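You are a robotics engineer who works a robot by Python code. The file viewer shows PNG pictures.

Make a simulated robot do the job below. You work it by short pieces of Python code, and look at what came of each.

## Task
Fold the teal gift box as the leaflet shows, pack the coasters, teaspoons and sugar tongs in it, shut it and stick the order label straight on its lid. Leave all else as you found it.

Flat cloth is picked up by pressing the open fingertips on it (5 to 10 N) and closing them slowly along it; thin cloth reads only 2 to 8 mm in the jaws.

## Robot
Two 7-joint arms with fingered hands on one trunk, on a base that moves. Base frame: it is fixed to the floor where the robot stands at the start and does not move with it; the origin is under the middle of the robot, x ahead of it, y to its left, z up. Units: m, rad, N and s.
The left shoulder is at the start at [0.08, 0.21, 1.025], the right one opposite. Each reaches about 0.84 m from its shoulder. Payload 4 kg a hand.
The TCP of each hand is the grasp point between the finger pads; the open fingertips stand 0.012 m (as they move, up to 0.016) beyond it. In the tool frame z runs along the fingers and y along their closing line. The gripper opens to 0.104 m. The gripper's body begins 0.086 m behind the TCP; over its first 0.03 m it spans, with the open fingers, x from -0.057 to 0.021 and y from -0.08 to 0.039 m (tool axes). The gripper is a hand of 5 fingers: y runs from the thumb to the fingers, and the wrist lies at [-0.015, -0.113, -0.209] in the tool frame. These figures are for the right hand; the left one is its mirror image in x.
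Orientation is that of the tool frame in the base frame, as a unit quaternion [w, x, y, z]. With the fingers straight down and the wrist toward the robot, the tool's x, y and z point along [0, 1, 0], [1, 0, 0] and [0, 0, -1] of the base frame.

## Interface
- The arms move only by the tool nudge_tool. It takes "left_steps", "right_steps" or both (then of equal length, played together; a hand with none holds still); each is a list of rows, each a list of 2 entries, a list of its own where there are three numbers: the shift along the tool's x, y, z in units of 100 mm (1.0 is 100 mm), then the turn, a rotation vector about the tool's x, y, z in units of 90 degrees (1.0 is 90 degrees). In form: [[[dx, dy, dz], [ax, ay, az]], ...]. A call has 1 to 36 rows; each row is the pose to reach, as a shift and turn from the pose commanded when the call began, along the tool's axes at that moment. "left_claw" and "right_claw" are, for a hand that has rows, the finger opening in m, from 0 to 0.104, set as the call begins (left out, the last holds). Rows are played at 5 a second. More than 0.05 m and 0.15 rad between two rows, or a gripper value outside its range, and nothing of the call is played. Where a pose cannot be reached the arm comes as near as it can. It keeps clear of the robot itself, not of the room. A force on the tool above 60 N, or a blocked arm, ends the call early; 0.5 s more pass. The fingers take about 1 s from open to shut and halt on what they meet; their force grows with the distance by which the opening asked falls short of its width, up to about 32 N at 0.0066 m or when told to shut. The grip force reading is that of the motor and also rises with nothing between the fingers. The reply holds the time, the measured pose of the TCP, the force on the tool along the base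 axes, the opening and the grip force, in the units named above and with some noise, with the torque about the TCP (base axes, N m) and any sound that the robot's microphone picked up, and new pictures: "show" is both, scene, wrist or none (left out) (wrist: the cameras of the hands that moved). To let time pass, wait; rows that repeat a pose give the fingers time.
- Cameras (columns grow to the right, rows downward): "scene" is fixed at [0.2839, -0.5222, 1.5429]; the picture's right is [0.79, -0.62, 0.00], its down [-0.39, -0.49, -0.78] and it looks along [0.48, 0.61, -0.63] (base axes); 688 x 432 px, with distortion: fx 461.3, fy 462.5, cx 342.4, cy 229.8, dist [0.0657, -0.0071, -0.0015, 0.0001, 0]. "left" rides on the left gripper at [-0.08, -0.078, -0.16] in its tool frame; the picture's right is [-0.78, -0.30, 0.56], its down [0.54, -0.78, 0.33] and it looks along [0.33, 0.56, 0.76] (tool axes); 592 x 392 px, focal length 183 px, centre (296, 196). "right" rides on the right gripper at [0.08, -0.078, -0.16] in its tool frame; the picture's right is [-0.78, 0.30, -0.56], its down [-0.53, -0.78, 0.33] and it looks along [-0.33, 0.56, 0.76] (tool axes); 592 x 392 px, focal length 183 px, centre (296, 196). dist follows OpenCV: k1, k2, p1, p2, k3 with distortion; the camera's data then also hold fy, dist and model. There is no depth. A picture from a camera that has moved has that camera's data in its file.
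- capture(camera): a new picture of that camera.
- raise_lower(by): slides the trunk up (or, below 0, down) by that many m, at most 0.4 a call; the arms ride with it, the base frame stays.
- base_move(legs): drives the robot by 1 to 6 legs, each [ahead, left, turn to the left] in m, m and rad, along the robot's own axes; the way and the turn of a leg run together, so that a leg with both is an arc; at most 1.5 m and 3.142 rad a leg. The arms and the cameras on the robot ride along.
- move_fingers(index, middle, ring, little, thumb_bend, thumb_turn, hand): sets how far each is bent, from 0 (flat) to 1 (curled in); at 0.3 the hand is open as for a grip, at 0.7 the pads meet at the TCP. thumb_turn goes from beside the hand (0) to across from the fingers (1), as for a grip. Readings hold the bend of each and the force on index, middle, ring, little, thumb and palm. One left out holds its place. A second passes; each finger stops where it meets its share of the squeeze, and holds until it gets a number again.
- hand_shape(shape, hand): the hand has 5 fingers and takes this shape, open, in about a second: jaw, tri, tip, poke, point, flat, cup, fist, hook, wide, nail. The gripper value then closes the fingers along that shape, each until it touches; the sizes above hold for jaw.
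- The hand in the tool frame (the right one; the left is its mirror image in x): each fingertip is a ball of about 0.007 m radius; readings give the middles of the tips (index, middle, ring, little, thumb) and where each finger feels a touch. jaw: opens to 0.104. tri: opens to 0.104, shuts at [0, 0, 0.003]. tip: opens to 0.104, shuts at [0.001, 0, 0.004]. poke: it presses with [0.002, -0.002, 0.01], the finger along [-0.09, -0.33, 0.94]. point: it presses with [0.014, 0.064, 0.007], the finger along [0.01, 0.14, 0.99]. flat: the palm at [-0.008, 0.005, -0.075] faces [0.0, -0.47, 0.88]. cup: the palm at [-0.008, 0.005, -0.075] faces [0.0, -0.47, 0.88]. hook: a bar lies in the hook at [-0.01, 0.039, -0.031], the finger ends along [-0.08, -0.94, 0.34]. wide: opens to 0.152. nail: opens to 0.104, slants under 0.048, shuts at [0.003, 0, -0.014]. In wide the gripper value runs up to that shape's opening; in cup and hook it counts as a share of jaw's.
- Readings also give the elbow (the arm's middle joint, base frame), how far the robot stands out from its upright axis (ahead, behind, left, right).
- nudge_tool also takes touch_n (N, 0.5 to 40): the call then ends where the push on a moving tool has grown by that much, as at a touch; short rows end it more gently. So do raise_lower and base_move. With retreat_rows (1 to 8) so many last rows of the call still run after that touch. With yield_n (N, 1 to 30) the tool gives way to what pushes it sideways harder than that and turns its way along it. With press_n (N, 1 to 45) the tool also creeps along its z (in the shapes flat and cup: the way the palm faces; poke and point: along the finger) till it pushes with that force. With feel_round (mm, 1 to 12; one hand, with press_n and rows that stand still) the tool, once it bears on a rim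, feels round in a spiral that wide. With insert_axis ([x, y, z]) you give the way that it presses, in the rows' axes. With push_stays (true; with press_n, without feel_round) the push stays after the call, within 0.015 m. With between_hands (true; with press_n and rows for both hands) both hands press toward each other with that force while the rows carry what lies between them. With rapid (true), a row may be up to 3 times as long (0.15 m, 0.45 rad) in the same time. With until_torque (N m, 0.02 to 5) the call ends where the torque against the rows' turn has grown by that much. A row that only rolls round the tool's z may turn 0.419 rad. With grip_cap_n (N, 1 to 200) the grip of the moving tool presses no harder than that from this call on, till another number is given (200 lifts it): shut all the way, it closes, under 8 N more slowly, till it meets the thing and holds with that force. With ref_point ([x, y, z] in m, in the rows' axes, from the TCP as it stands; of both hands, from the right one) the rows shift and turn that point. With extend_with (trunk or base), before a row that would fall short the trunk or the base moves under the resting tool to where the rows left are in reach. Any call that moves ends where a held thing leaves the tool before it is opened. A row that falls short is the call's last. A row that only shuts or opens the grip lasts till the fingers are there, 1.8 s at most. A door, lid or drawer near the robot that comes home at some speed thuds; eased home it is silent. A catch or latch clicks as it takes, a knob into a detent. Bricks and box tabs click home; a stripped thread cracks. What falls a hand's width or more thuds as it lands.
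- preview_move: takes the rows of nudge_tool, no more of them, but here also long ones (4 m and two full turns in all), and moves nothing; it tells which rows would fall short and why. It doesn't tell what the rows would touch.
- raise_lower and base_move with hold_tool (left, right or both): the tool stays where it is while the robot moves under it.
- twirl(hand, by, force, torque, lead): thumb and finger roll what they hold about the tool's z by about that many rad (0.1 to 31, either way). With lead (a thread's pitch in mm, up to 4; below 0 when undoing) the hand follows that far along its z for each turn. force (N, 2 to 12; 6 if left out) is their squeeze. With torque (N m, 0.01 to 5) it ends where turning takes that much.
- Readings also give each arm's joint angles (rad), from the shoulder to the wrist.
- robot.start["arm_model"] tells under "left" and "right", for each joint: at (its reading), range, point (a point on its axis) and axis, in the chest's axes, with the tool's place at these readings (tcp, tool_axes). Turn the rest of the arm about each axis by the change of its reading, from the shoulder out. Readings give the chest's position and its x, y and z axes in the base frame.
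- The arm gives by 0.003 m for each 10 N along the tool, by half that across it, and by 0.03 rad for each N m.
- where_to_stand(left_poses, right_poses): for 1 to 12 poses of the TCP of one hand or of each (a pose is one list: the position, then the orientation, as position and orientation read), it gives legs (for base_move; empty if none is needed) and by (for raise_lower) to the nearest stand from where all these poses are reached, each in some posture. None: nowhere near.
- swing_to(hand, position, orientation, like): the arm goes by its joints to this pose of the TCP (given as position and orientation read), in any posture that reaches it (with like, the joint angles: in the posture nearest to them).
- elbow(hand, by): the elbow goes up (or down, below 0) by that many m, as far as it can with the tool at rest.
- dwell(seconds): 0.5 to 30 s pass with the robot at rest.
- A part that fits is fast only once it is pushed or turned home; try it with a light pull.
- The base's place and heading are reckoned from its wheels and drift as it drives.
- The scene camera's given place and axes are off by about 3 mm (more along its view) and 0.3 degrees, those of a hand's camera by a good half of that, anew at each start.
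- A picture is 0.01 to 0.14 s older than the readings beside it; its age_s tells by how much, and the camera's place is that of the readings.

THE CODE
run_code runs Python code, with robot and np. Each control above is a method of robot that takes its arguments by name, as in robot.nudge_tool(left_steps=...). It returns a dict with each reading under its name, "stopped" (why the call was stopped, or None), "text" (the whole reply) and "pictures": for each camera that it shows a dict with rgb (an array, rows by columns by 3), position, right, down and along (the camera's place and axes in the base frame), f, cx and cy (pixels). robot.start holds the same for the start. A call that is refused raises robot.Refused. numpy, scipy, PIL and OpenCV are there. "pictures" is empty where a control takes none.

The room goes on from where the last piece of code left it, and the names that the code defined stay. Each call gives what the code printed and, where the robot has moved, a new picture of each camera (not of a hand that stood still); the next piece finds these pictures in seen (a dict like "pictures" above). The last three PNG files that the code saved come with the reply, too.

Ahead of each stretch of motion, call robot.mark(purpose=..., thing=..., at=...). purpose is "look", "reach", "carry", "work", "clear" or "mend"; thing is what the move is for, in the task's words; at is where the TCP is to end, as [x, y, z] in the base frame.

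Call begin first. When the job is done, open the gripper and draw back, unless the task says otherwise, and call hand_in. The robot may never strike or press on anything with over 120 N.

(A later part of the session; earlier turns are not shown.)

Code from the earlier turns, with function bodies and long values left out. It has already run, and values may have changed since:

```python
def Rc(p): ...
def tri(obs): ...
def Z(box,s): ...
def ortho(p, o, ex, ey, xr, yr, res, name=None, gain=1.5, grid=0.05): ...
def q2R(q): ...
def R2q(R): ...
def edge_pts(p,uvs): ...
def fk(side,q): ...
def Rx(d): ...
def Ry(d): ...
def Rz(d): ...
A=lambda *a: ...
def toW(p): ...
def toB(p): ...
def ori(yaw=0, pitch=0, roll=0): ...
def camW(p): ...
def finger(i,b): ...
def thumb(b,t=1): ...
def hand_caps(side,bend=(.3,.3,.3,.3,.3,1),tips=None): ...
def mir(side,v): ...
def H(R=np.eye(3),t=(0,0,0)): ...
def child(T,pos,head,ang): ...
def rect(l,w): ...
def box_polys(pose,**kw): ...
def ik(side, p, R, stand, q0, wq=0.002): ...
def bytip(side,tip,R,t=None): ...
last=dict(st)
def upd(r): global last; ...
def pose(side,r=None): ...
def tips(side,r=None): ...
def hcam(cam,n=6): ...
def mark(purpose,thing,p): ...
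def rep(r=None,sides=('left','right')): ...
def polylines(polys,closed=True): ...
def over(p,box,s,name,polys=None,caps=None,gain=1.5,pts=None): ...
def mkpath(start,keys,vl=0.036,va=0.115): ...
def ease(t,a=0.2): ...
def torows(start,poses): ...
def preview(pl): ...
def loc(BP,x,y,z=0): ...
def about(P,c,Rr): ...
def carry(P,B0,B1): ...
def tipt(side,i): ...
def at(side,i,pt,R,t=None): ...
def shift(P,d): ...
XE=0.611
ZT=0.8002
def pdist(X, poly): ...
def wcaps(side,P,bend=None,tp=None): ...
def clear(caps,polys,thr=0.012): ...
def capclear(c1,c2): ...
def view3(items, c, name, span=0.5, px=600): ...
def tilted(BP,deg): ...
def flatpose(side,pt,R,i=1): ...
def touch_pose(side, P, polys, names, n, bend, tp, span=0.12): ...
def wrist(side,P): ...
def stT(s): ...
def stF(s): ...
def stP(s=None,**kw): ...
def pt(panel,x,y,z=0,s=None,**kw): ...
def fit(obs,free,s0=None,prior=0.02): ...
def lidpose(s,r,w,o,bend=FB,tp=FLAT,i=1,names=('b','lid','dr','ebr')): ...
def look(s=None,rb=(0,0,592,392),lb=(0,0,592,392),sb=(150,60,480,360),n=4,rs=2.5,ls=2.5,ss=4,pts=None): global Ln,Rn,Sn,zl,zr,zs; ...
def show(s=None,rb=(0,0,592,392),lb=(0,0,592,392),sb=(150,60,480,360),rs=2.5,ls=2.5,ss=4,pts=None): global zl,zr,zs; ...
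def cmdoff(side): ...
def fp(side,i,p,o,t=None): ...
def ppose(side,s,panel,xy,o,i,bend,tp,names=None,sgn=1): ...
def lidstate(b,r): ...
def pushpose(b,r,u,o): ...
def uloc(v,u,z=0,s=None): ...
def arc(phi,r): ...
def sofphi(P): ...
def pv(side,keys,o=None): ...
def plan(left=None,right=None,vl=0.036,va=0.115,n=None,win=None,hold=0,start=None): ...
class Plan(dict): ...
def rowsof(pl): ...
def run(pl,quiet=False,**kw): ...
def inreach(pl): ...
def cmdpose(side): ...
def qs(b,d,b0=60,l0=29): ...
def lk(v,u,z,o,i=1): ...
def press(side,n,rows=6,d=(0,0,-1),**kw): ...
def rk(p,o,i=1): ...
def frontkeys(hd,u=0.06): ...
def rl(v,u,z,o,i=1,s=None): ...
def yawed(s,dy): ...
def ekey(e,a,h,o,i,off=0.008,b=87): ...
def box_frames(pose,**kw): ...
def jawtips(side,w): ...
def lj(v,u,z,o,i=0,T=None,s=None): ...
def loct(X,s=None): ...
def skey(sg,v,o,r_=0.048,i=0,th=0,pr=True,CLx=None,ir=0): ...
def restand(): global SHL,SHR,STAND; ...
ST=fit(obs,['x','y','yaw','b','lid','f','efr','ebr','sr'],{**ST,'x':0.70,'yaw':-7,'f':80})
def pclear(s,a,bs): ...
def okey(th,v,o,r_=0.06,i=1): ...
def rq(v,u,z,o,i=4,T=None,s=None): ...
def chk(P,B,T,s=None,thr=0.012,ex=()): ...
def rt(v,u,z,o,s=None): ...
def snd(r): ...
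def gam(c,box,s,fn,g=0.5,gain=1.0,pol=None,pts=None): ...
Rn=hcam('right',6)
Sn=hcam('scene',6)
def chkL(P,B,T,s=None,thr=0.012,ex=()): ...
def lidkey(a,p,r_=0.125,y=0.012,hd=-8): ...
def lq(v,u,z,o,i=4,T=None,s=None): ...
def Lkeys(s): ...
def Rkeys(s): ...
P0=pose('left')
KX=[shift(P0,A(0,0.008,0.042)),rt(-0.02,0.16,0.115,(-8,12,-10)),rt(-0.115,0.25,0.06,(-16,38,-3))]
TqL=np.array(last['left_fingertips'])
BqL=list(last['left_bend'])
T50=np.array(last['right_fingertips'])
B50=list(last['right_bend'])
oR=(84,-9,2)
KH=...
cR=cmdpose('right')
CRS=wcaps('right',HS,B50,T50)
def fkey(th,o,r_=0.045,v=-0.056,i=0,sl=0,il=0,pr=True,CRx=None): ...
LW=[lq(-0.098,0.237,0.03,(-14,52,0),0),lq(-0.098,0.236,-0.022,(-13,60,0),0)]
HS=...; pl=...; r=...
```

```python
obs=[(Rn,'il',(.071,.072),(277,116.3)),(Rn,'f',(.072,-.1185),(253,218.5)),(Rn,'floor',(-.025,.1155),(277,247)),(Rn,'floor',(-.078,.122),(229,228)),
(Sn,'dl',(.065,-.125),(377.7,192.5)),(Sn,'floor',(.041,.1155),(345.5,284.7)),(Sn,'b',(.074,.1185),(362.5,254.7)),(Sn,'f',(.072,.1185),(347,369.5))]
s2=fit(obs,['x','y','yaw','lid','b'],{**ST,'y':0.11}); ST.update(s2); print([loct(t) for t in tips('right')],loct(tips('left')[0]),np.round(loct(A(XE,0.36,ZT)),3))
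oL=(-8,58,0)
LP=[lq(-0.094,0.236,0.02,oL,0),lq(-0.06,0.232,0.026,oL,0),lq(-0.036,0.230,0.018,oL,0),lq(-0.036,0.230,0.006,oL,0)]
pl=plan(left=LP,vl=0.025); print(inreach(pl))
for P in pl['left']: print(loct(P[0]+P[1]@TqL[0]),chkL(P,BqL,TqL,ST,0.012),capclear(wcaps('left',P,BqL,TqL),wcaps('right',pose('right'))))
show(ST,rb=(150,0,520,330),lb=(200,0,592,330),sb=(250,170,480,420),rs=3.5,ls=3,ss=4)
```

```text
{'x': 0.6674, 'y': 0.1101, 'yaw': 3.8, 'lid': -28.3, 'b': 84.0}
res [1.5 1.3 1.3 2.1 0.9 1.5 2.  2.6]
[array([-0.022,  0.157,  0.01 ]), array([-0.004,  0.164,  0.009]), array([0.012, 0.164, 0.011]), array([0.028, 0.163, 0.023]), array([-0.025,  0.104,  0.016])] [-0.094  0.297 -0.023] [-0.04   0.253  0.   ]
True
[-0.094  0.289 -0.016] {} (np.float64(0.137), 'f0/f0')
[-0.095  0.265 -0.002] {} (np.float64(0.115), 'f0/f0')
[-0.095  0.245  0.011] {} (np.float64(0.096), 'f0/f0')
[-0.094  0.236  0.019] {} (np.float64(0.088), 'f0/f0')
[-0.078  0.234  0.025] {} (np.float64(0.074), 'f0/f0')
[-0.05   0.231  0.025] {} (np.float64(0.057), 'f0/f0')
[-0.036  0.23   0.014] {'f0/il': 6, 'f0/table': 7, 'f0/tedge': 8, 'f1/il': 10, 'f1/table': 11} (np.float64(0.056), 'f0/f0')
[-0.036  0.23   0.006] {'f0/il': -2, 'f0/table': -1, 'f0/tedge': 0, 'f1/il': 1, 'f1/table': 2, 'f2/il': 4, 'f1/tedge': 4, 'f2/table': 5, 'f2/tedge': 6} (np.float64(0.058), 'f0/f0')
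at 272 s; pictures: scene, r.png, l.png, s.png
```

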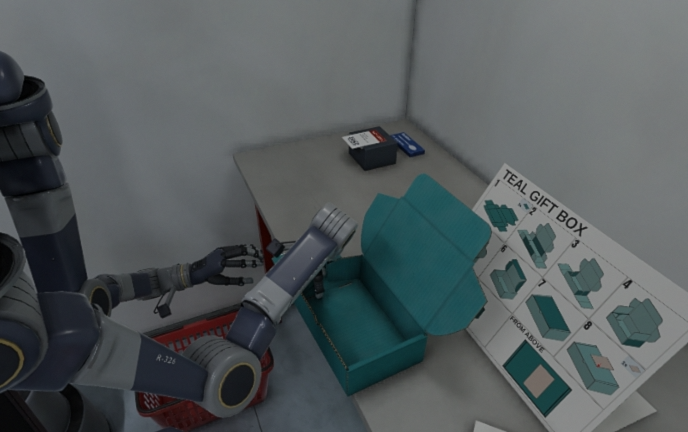

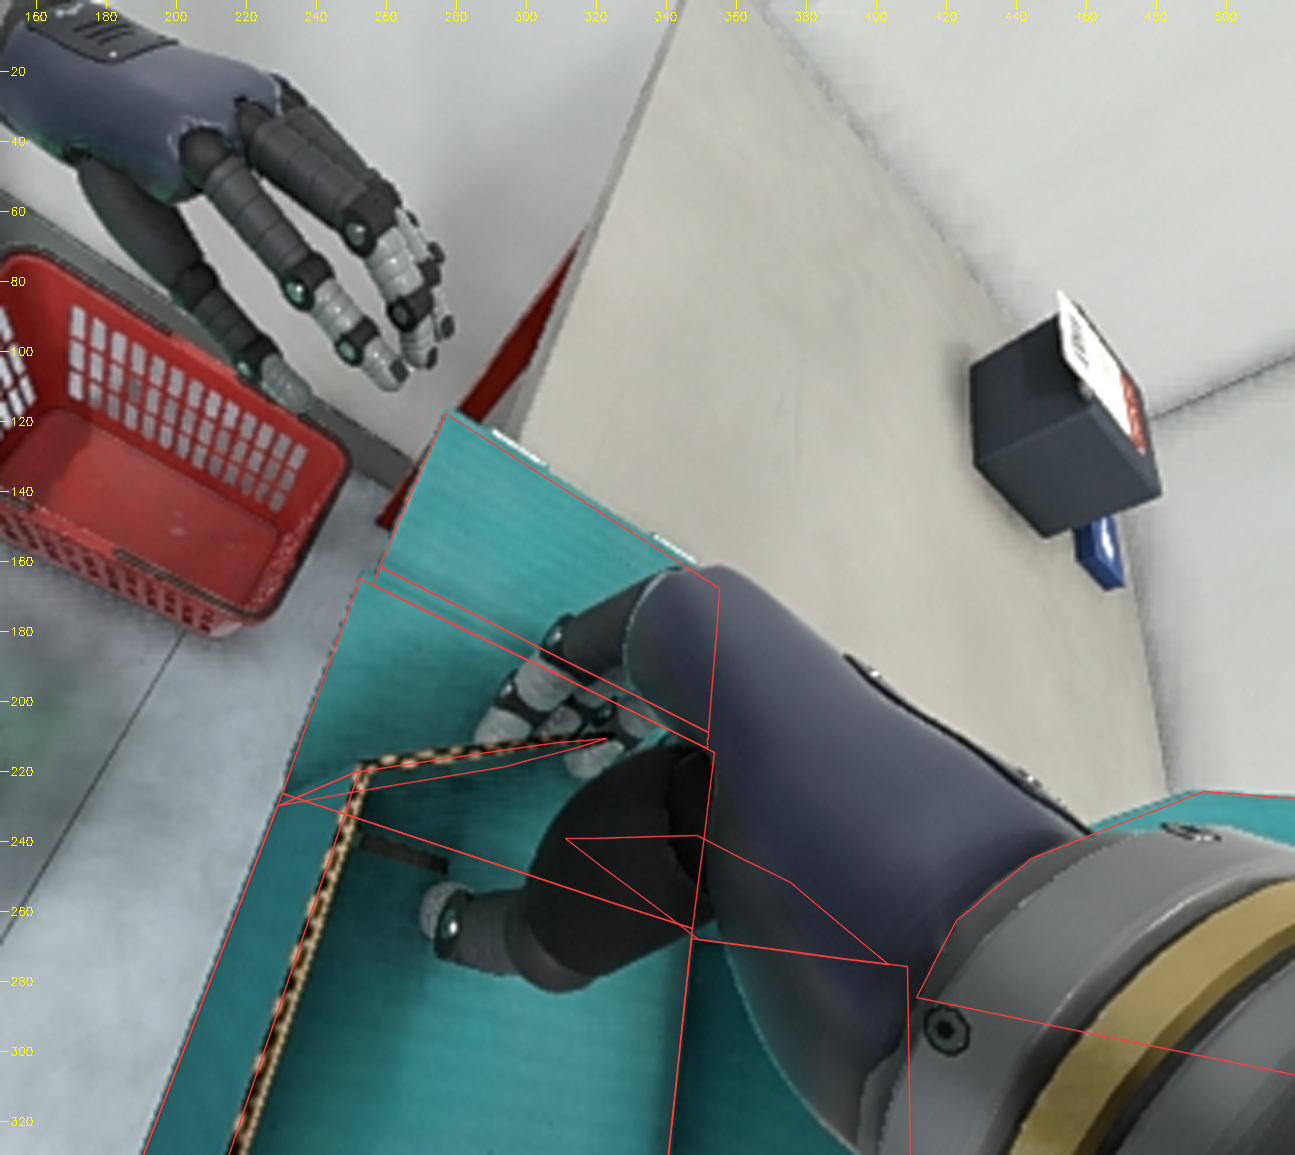

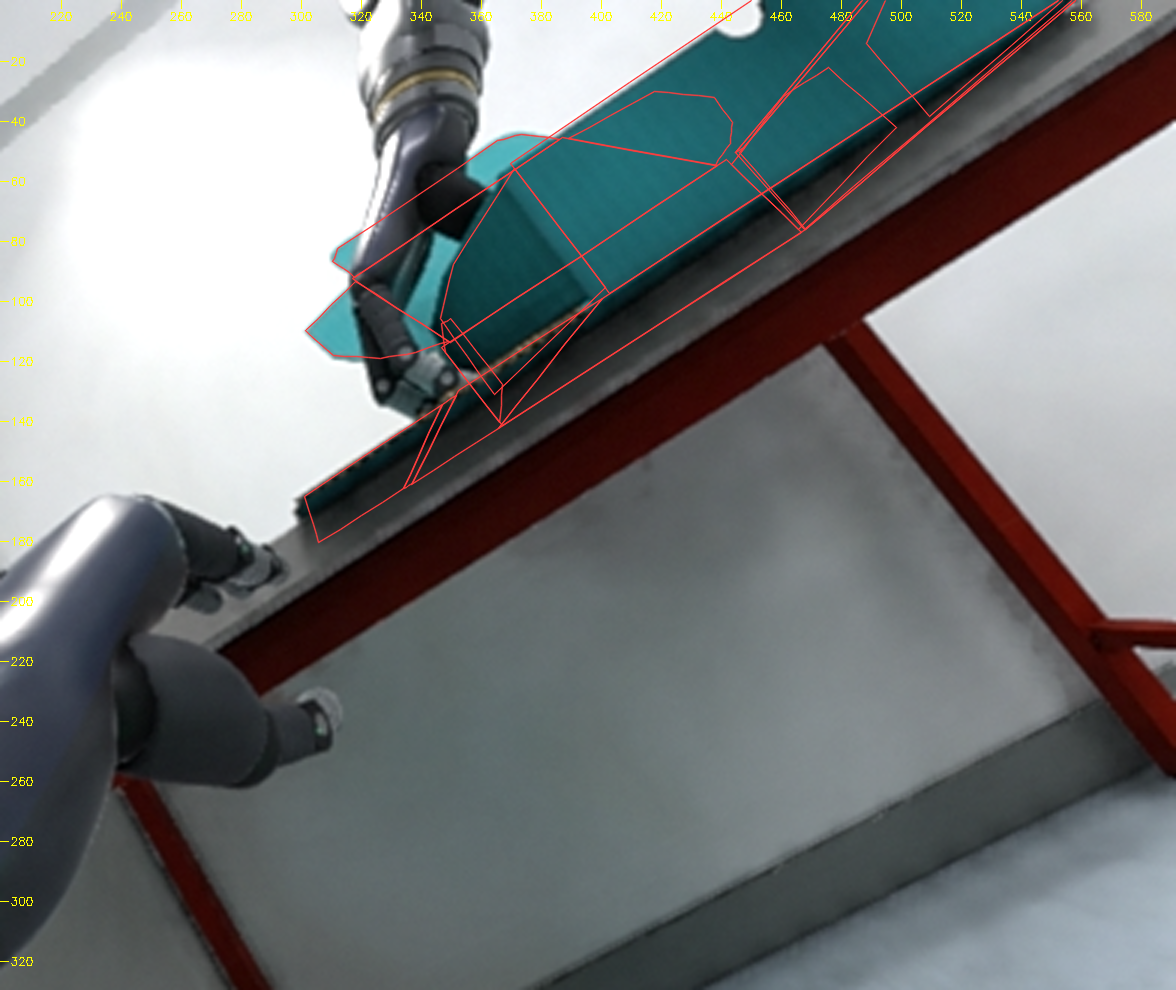

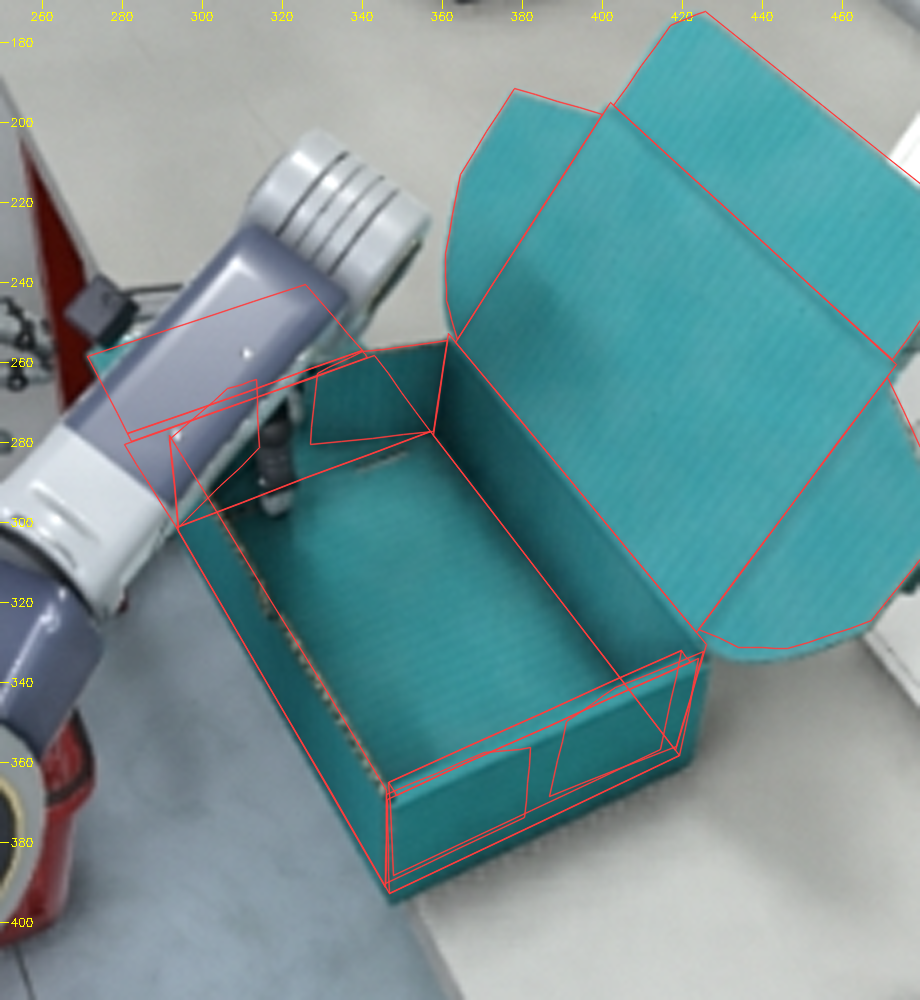

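```python
LP=[lq(-0.094,0.238,0.02,oL,0),lq(-0.06,0.233,0.026,oL,0),lq(-0.031,0.231,0.018,oL,0),lq(-0.031,0.231,0.005,oL,0)]
pl=plan(left=LP,vl=0.028,hold=1); assert inreach(pl); mark('mend','left side wall of the teal gift box',LP[-1][0]); r=run(pl); print([loct(t) for t in tips('left')])
if r['stopped'] is None and last['left_ft_force'][2]>3:
    oR=(82,-9,2)
    KH=[rq(-0.006,0.163,0.021,oR,1,T50),rq(-0.006,0.135,0.025,oR,1,T50),rq(-0.006,0.105,0.021,oR,1,T50),rq(-0.006,0.103,0.0085,oR,1,T50)]
    pl=plan(right=KH,start={'right':cmdpose('right')},vl=0.016); assert inreach(pl)
    mark('work','left ears of the teal gift box',KH[-1][0]); r=run(pl,right_claw=0.05)
    if r['stopped'] is None: r=press('right',18,rows=4)
    print([loct(t) for t in tips('right')]); rep(r,['left'])
look({**ST,'efl':108,'ebl':115},rb=(150,0,520,330),lb=(200,0,592,330),sb=(250,170,420,380),rs=3.5,ls=3,ss=5)
```

```text
t 274.5 stopped: None []
left p [0.5908 0.3468 0.7589] F [-0.7  2.1  1.7] ff [0.3, 1.9, 0.1, 0.1, 0.1, 0.1] bend [0.29, 0.29, 0.3, 0.3, 0.72, 1.0] w 0.0545 q [ 1.55 -0.6  -0.55  1.33  1.74 -1.14 -2.46]
["left joints allow a turn about the tool's z of: [2.793, -1.745]"]
 err left [ 1.4  0.8 -0.6] mm [ 0.2 -0.1  0.5] rows 8
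[array([-0.028,  0.231,  0.009]), array([-0.024,  0.247,  0.008]), array([-0.026,  0.264,  0.01 ]), array([-0.041,  0.281,  0.017]), array([-0.064,  0.239, -0.051])]
at 274 s; pictures: scene, right, left, r.png, l.png, s.png
```

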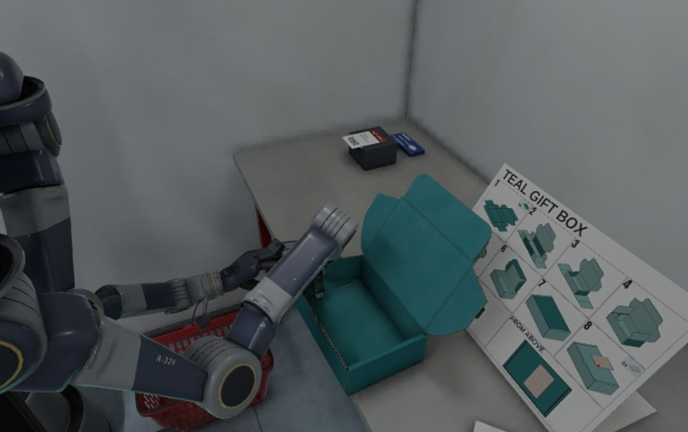

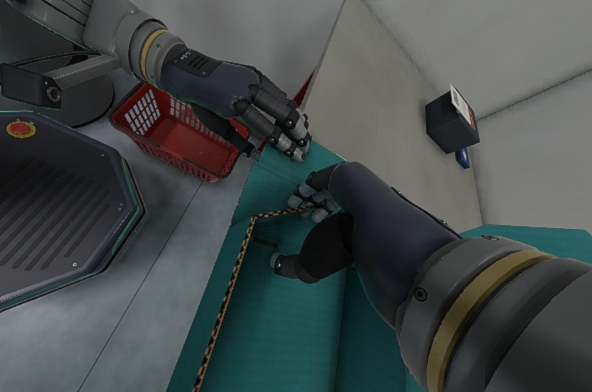

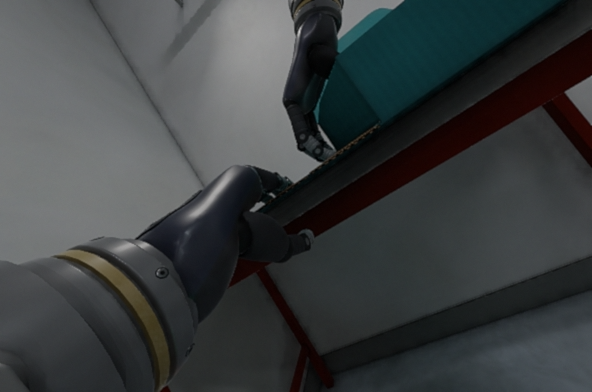

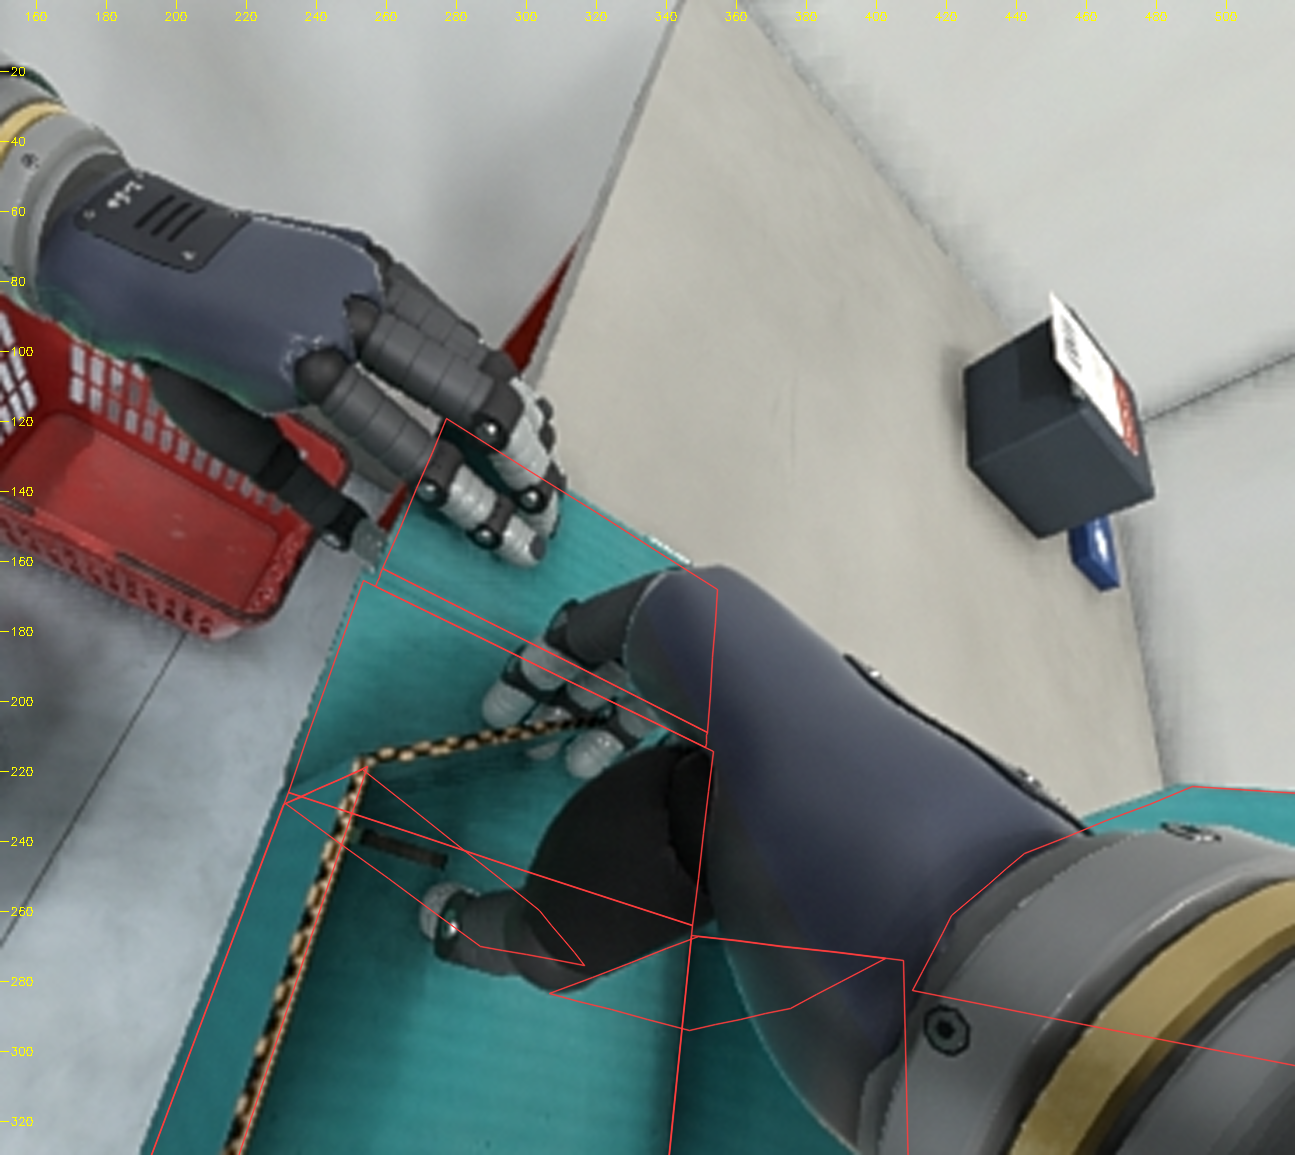

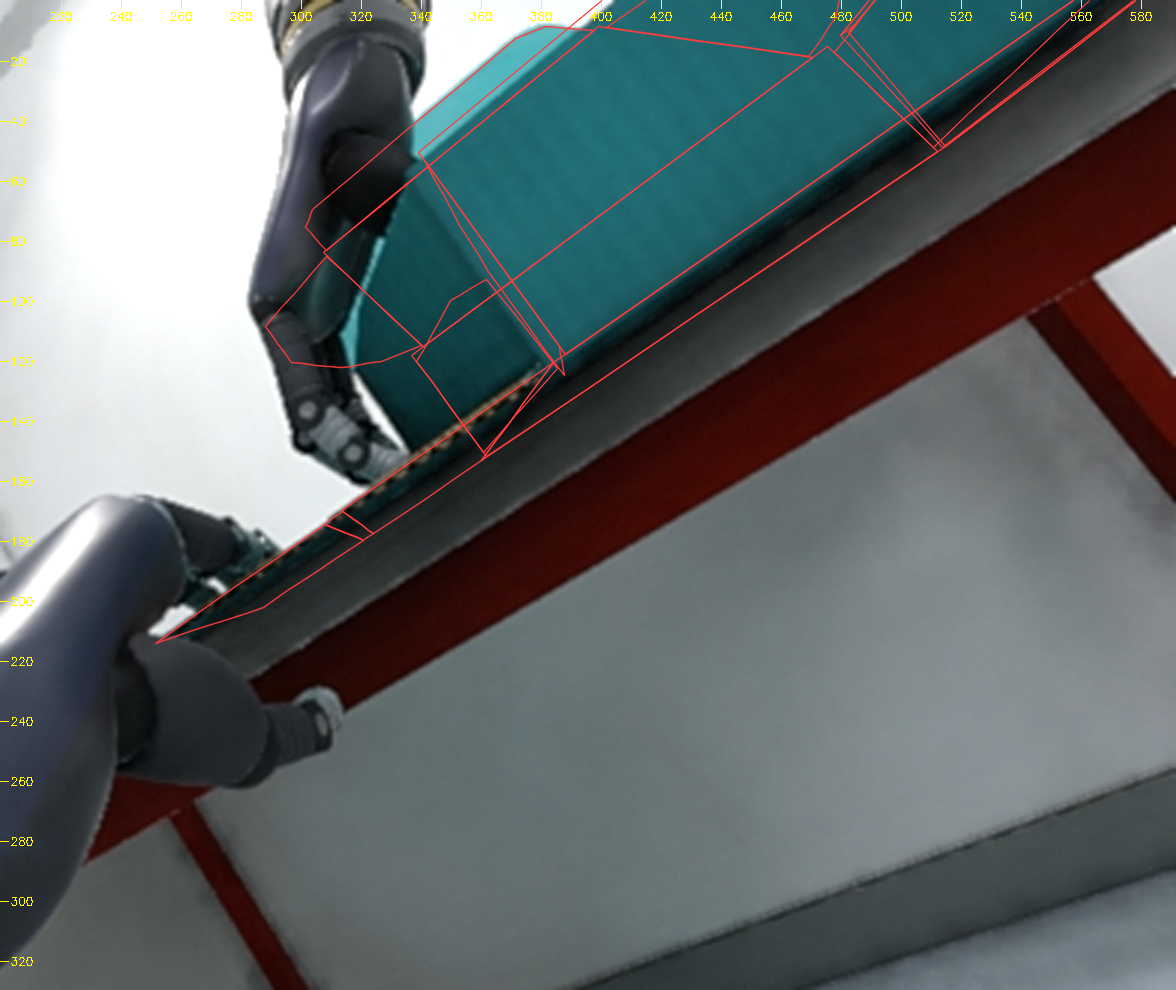

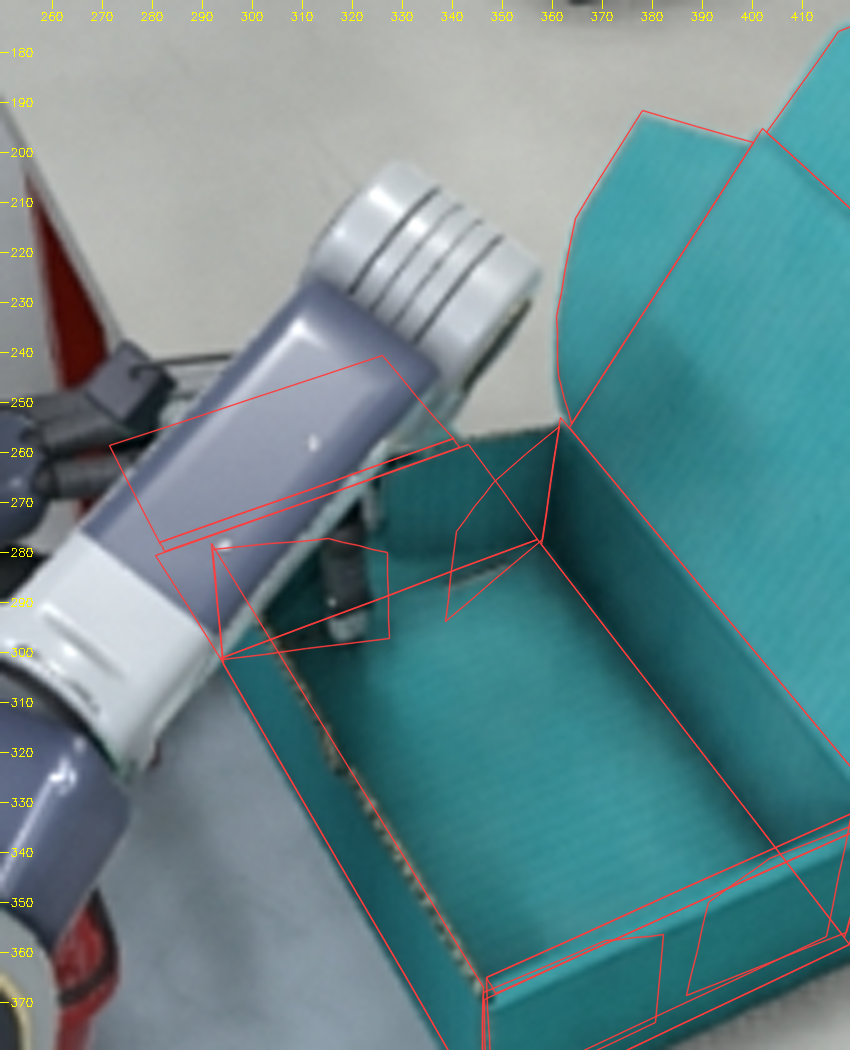

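```python
import inspect
look(ST)
rep()
print(loct(tips('right')[0]),loct(tips('right')[1]),loct(tips('right')[4]))
print([loct(t) for t in tips('left')])
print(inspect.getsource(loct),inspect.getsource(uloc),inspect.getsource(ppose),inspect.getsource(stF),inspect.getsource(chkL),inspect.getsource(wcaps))
```

```text
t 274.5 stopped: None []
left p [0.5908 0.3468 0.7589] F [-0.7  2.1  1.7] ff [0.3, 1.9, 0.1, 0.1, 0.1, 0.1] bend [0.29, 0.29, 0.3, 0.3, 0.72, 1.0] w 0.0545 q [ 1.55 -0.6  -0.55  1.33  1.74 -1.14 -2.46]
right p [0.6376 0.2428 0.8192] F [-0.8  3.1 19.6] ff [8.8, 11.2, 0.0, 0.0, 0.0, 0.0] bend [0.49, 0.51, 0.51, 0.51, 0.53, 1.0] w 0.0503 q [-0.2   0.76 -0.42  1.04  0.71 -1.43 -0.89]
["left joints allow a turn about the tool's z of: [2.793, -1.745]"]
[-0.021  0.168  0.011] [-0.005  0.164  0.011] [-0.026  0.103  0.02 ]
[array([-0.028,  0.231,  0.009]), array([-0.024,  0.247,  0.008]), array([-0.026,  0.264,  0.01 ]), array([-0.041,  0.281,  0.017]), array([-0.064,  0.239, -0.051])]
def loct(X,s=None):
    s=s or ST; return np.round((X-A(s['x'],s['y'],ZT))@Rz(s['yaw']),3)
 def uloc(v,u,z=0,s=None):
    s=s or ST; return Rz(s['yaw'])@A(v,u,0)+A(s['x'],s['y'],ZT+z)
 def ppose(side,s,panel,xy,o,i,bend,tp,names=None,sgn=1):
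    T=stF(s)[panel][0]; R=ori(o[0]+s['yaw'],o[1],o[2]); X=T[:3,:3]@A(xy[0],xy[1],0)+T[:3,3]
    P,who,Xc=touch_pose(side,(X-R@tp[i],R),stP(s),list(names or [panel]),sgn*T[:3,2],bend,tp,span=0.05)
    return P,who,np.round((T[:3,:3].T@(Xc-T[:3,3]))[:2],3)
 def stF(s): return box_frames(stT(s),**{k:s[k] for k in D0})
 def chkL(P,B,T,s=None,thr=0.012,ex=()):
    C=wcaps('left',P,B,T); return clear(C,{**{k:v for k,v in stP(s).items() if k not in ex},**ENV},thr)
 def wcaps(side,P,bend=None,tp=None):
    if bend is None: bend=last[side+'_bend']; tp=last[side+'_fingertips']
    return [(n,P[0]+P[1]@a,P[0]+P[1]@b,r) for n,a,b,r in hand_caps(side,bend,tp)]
at 274 s; pictures: r.png, l.png, s.png
```

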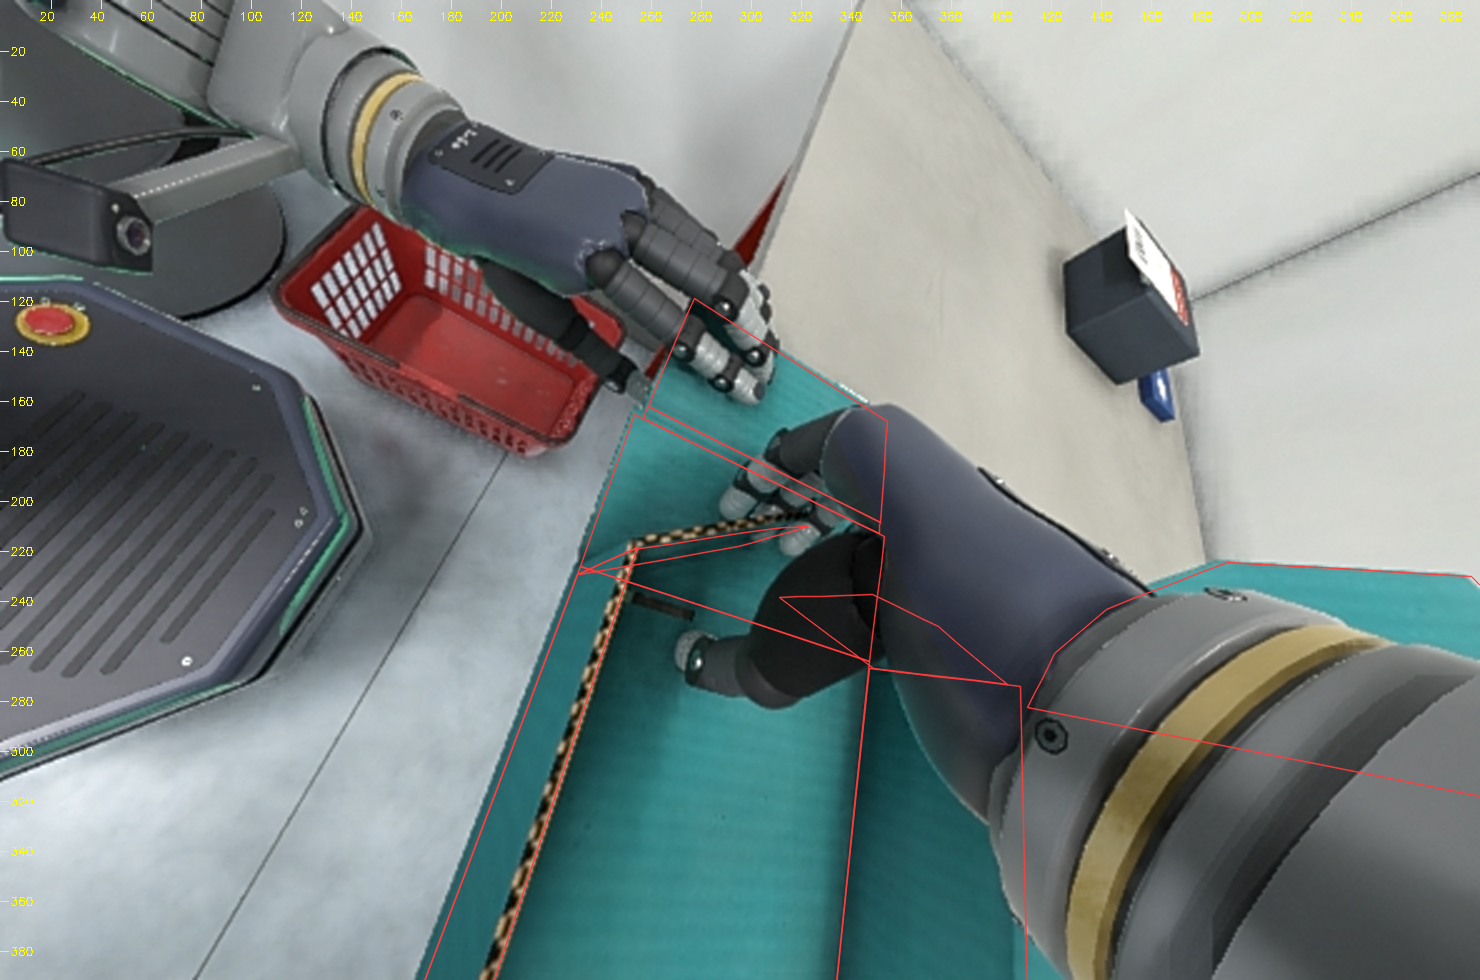

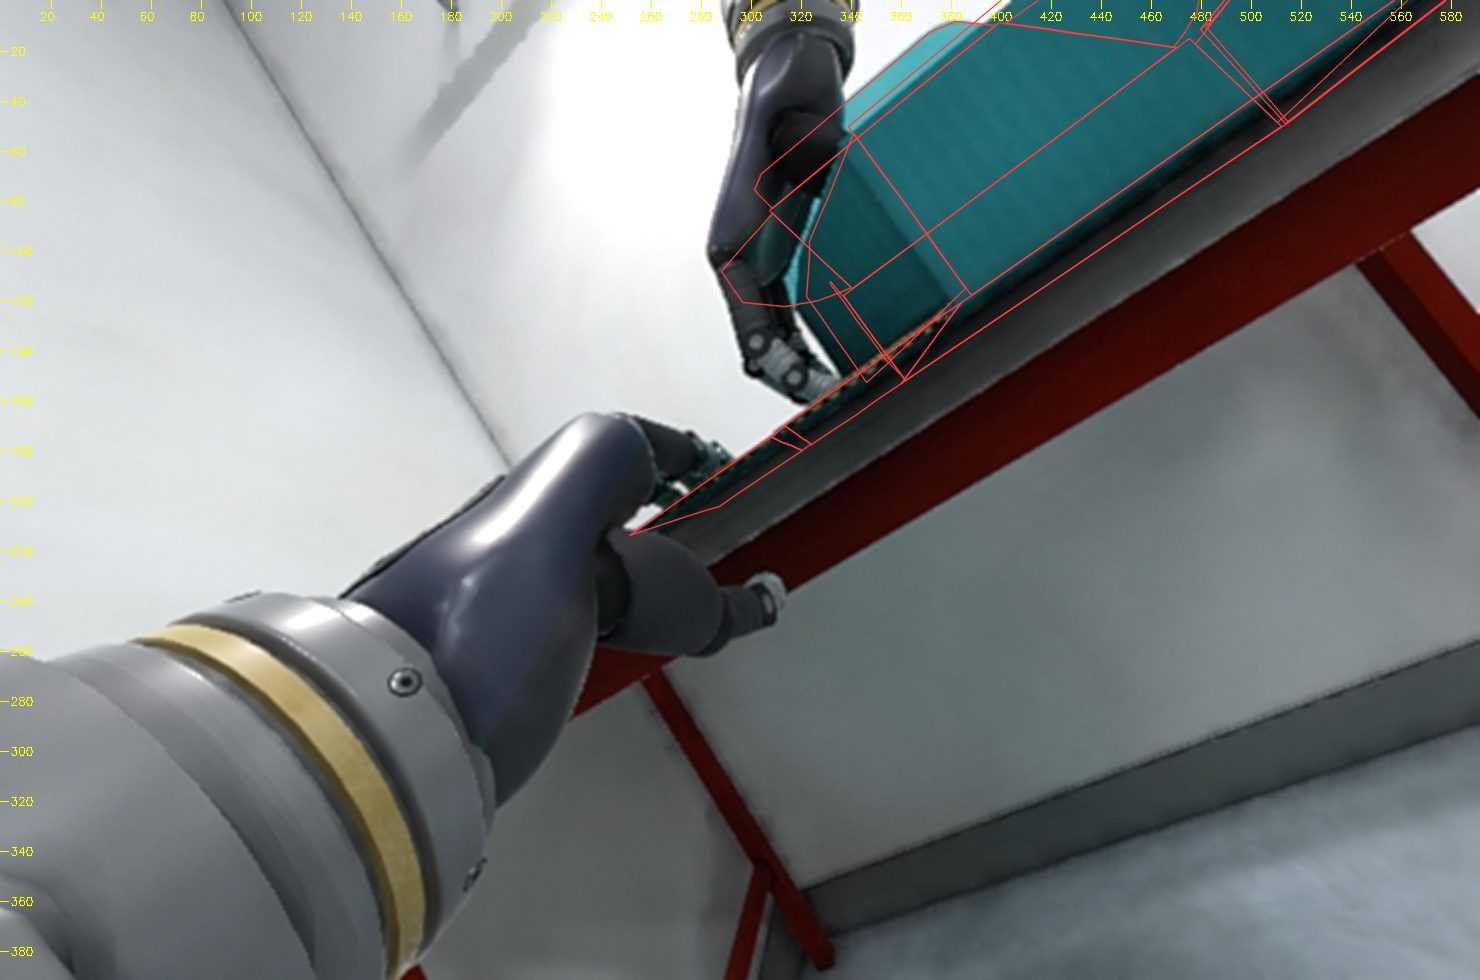

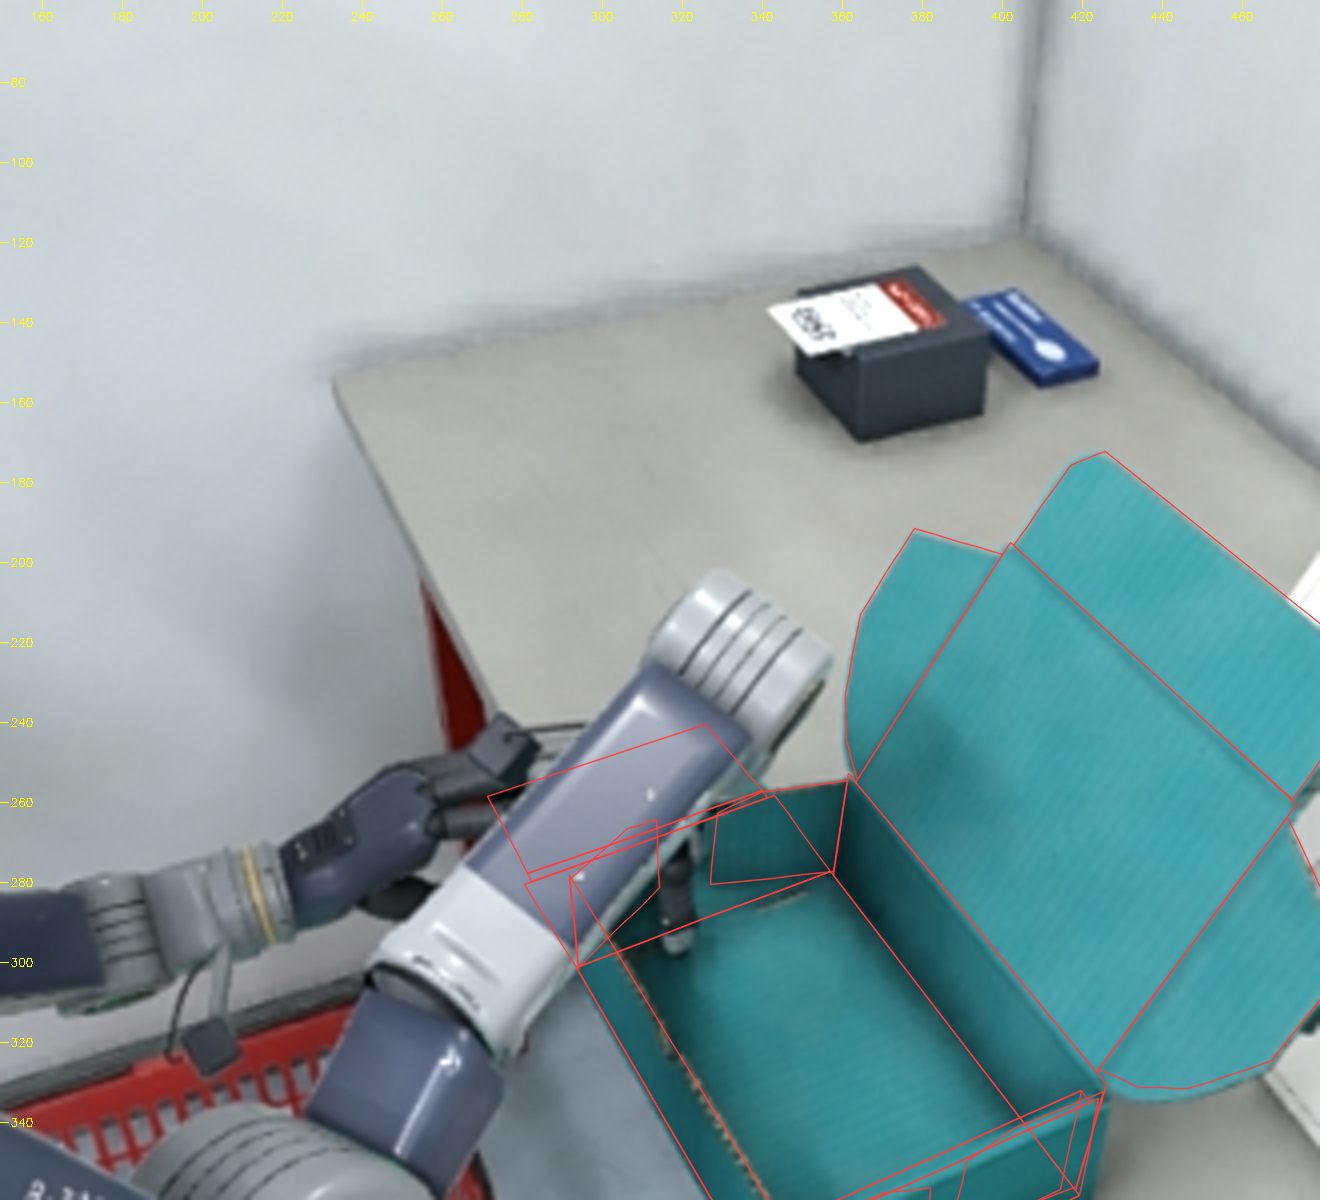

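```python
mark('work','gift box',pose('left')[0])
r=press('left',8,rows=8)
print([loct(t) for t in tips('left')])
oR=(82,-9,2)
KH=[rq(-0.006,0.163,0.021,oR,1,T50),rq(-0.006,0.135,0.025,oR,1,T50),rq(-0.006,0.105,0.021,oR,1,T50),rq(-0.006,0.103,0.0085,oR,1,T50)]
pl=plan(right=KH,vl=0.014,start={'right':cmdpose('right')})
print(len(pl['right']),inreach(pl))
```

```text
t 276.6 stopped: None []
left p [0.5897 0.3462 0.7589] F [ 0.  -0.2  5.4] ff [0.0, 4.9, 0.4, 0.1, 0.1, 0.1] bend [0.27, 0.29, 0.3, 0.3, 0.72, 1.0] w 0.058 q [ 1.56 -0.59 -0.55  1.32  1.74 -1.15 -2.47]
["left joints allow a turn about the tool's z of: [2.793, -1.745]"]
 err left [-1.1 -0.6  0. ] mm [-0.  -0.5 -0.3] rows 8
[array([-0.029,  0.232,  0.013]), array([-0.027,  0.248,  0.009]), array([-0.027,  0.264,  0.01 ]), array([-0.042,  0.281,  0.017]), array([-0.065,  0.238, -0.051])]
9 True
at 277 s; pictures: scene, left
```

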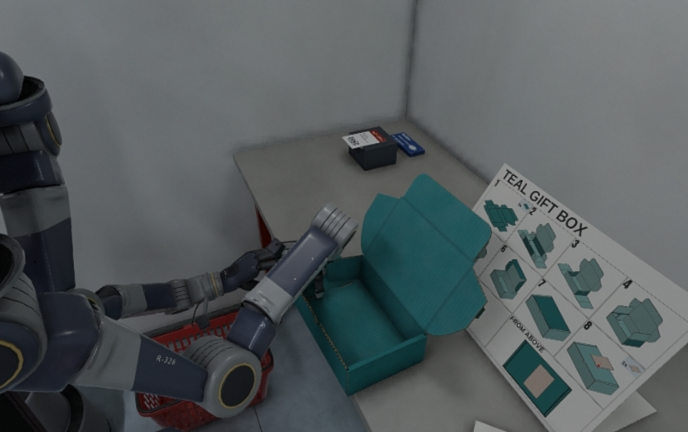

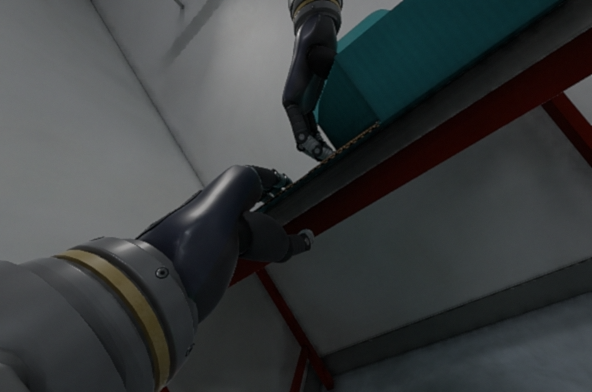

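```python
mark('work','gift box',KH[-1][0])
r=run(pl,right_claw=0.05)
print([loct(t) for t in tips('right')])
r=press('right',18,rows=6)
print([loct(t) for t in tips('right')])
look({**ST,'efl':108,'ebl':108},rb=(180,80,480,330),rs=4.5,lb=(200,40,460,260),ls=5)
```

```text
t 278.9 stopped: None []
right p [0.6409 0.1829 0.8192] F [0.5 2.1 4.3] ff [0.5, 2.9, 0.0, 0.7, 0.0, 0.0] bend [0.51, 0.51, 0.51, 0.51, 0.53, 1.0] w 0.0493 q [-0.08  0.73 -0.41  1.11  0.71 -1.55 -0.99]
["right joints allow a turn about the tool's z of: [3.142, -1.047]"]
 err right [-0.9  0.3  1.2] mm [ 0.3 -0.2 -0.5] rows 9
[array([-0.023,  0.106,  0.011]), array([-0.006,  0.104,  0.01 ]), array([0.01 , 0.103, 0.013]), array([0.027, 0.104, 0.024]), array([-0.026,  0.043,  0.021])]
t 280.8 stopped: None []
right p [0.6405 0.1848 0.8184] F [-2.4 -1.8 19.5] ff [12.5, 6.7, 0.0, 0.5, 0.0, 0.0] bend [0.52, 0.51, 0.51, 0.51, 0.53, 1.0] w 0.0487 q [-0.08  0.73 -0.4   1.1   0.72 -1.53 -1.01]
["right joints allow a turn about the tool's z of: [3.142, -0.873]"]
 err right [-0.5  1.8 -0.8] mm [ 1.2 -0.5  0.3] rows 6
[array([-0.025,  0.107,  0.01 ]), array([-0.007,  0.106,  0.01 ]), array([0.01 , 0.105, 0.013]), array([0.026, 0.105, 0.025]), array([-0.026,  0.044,  0.019])]
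at 281 s; pictures: scene, right, left, r.png, l.png, s.png
```

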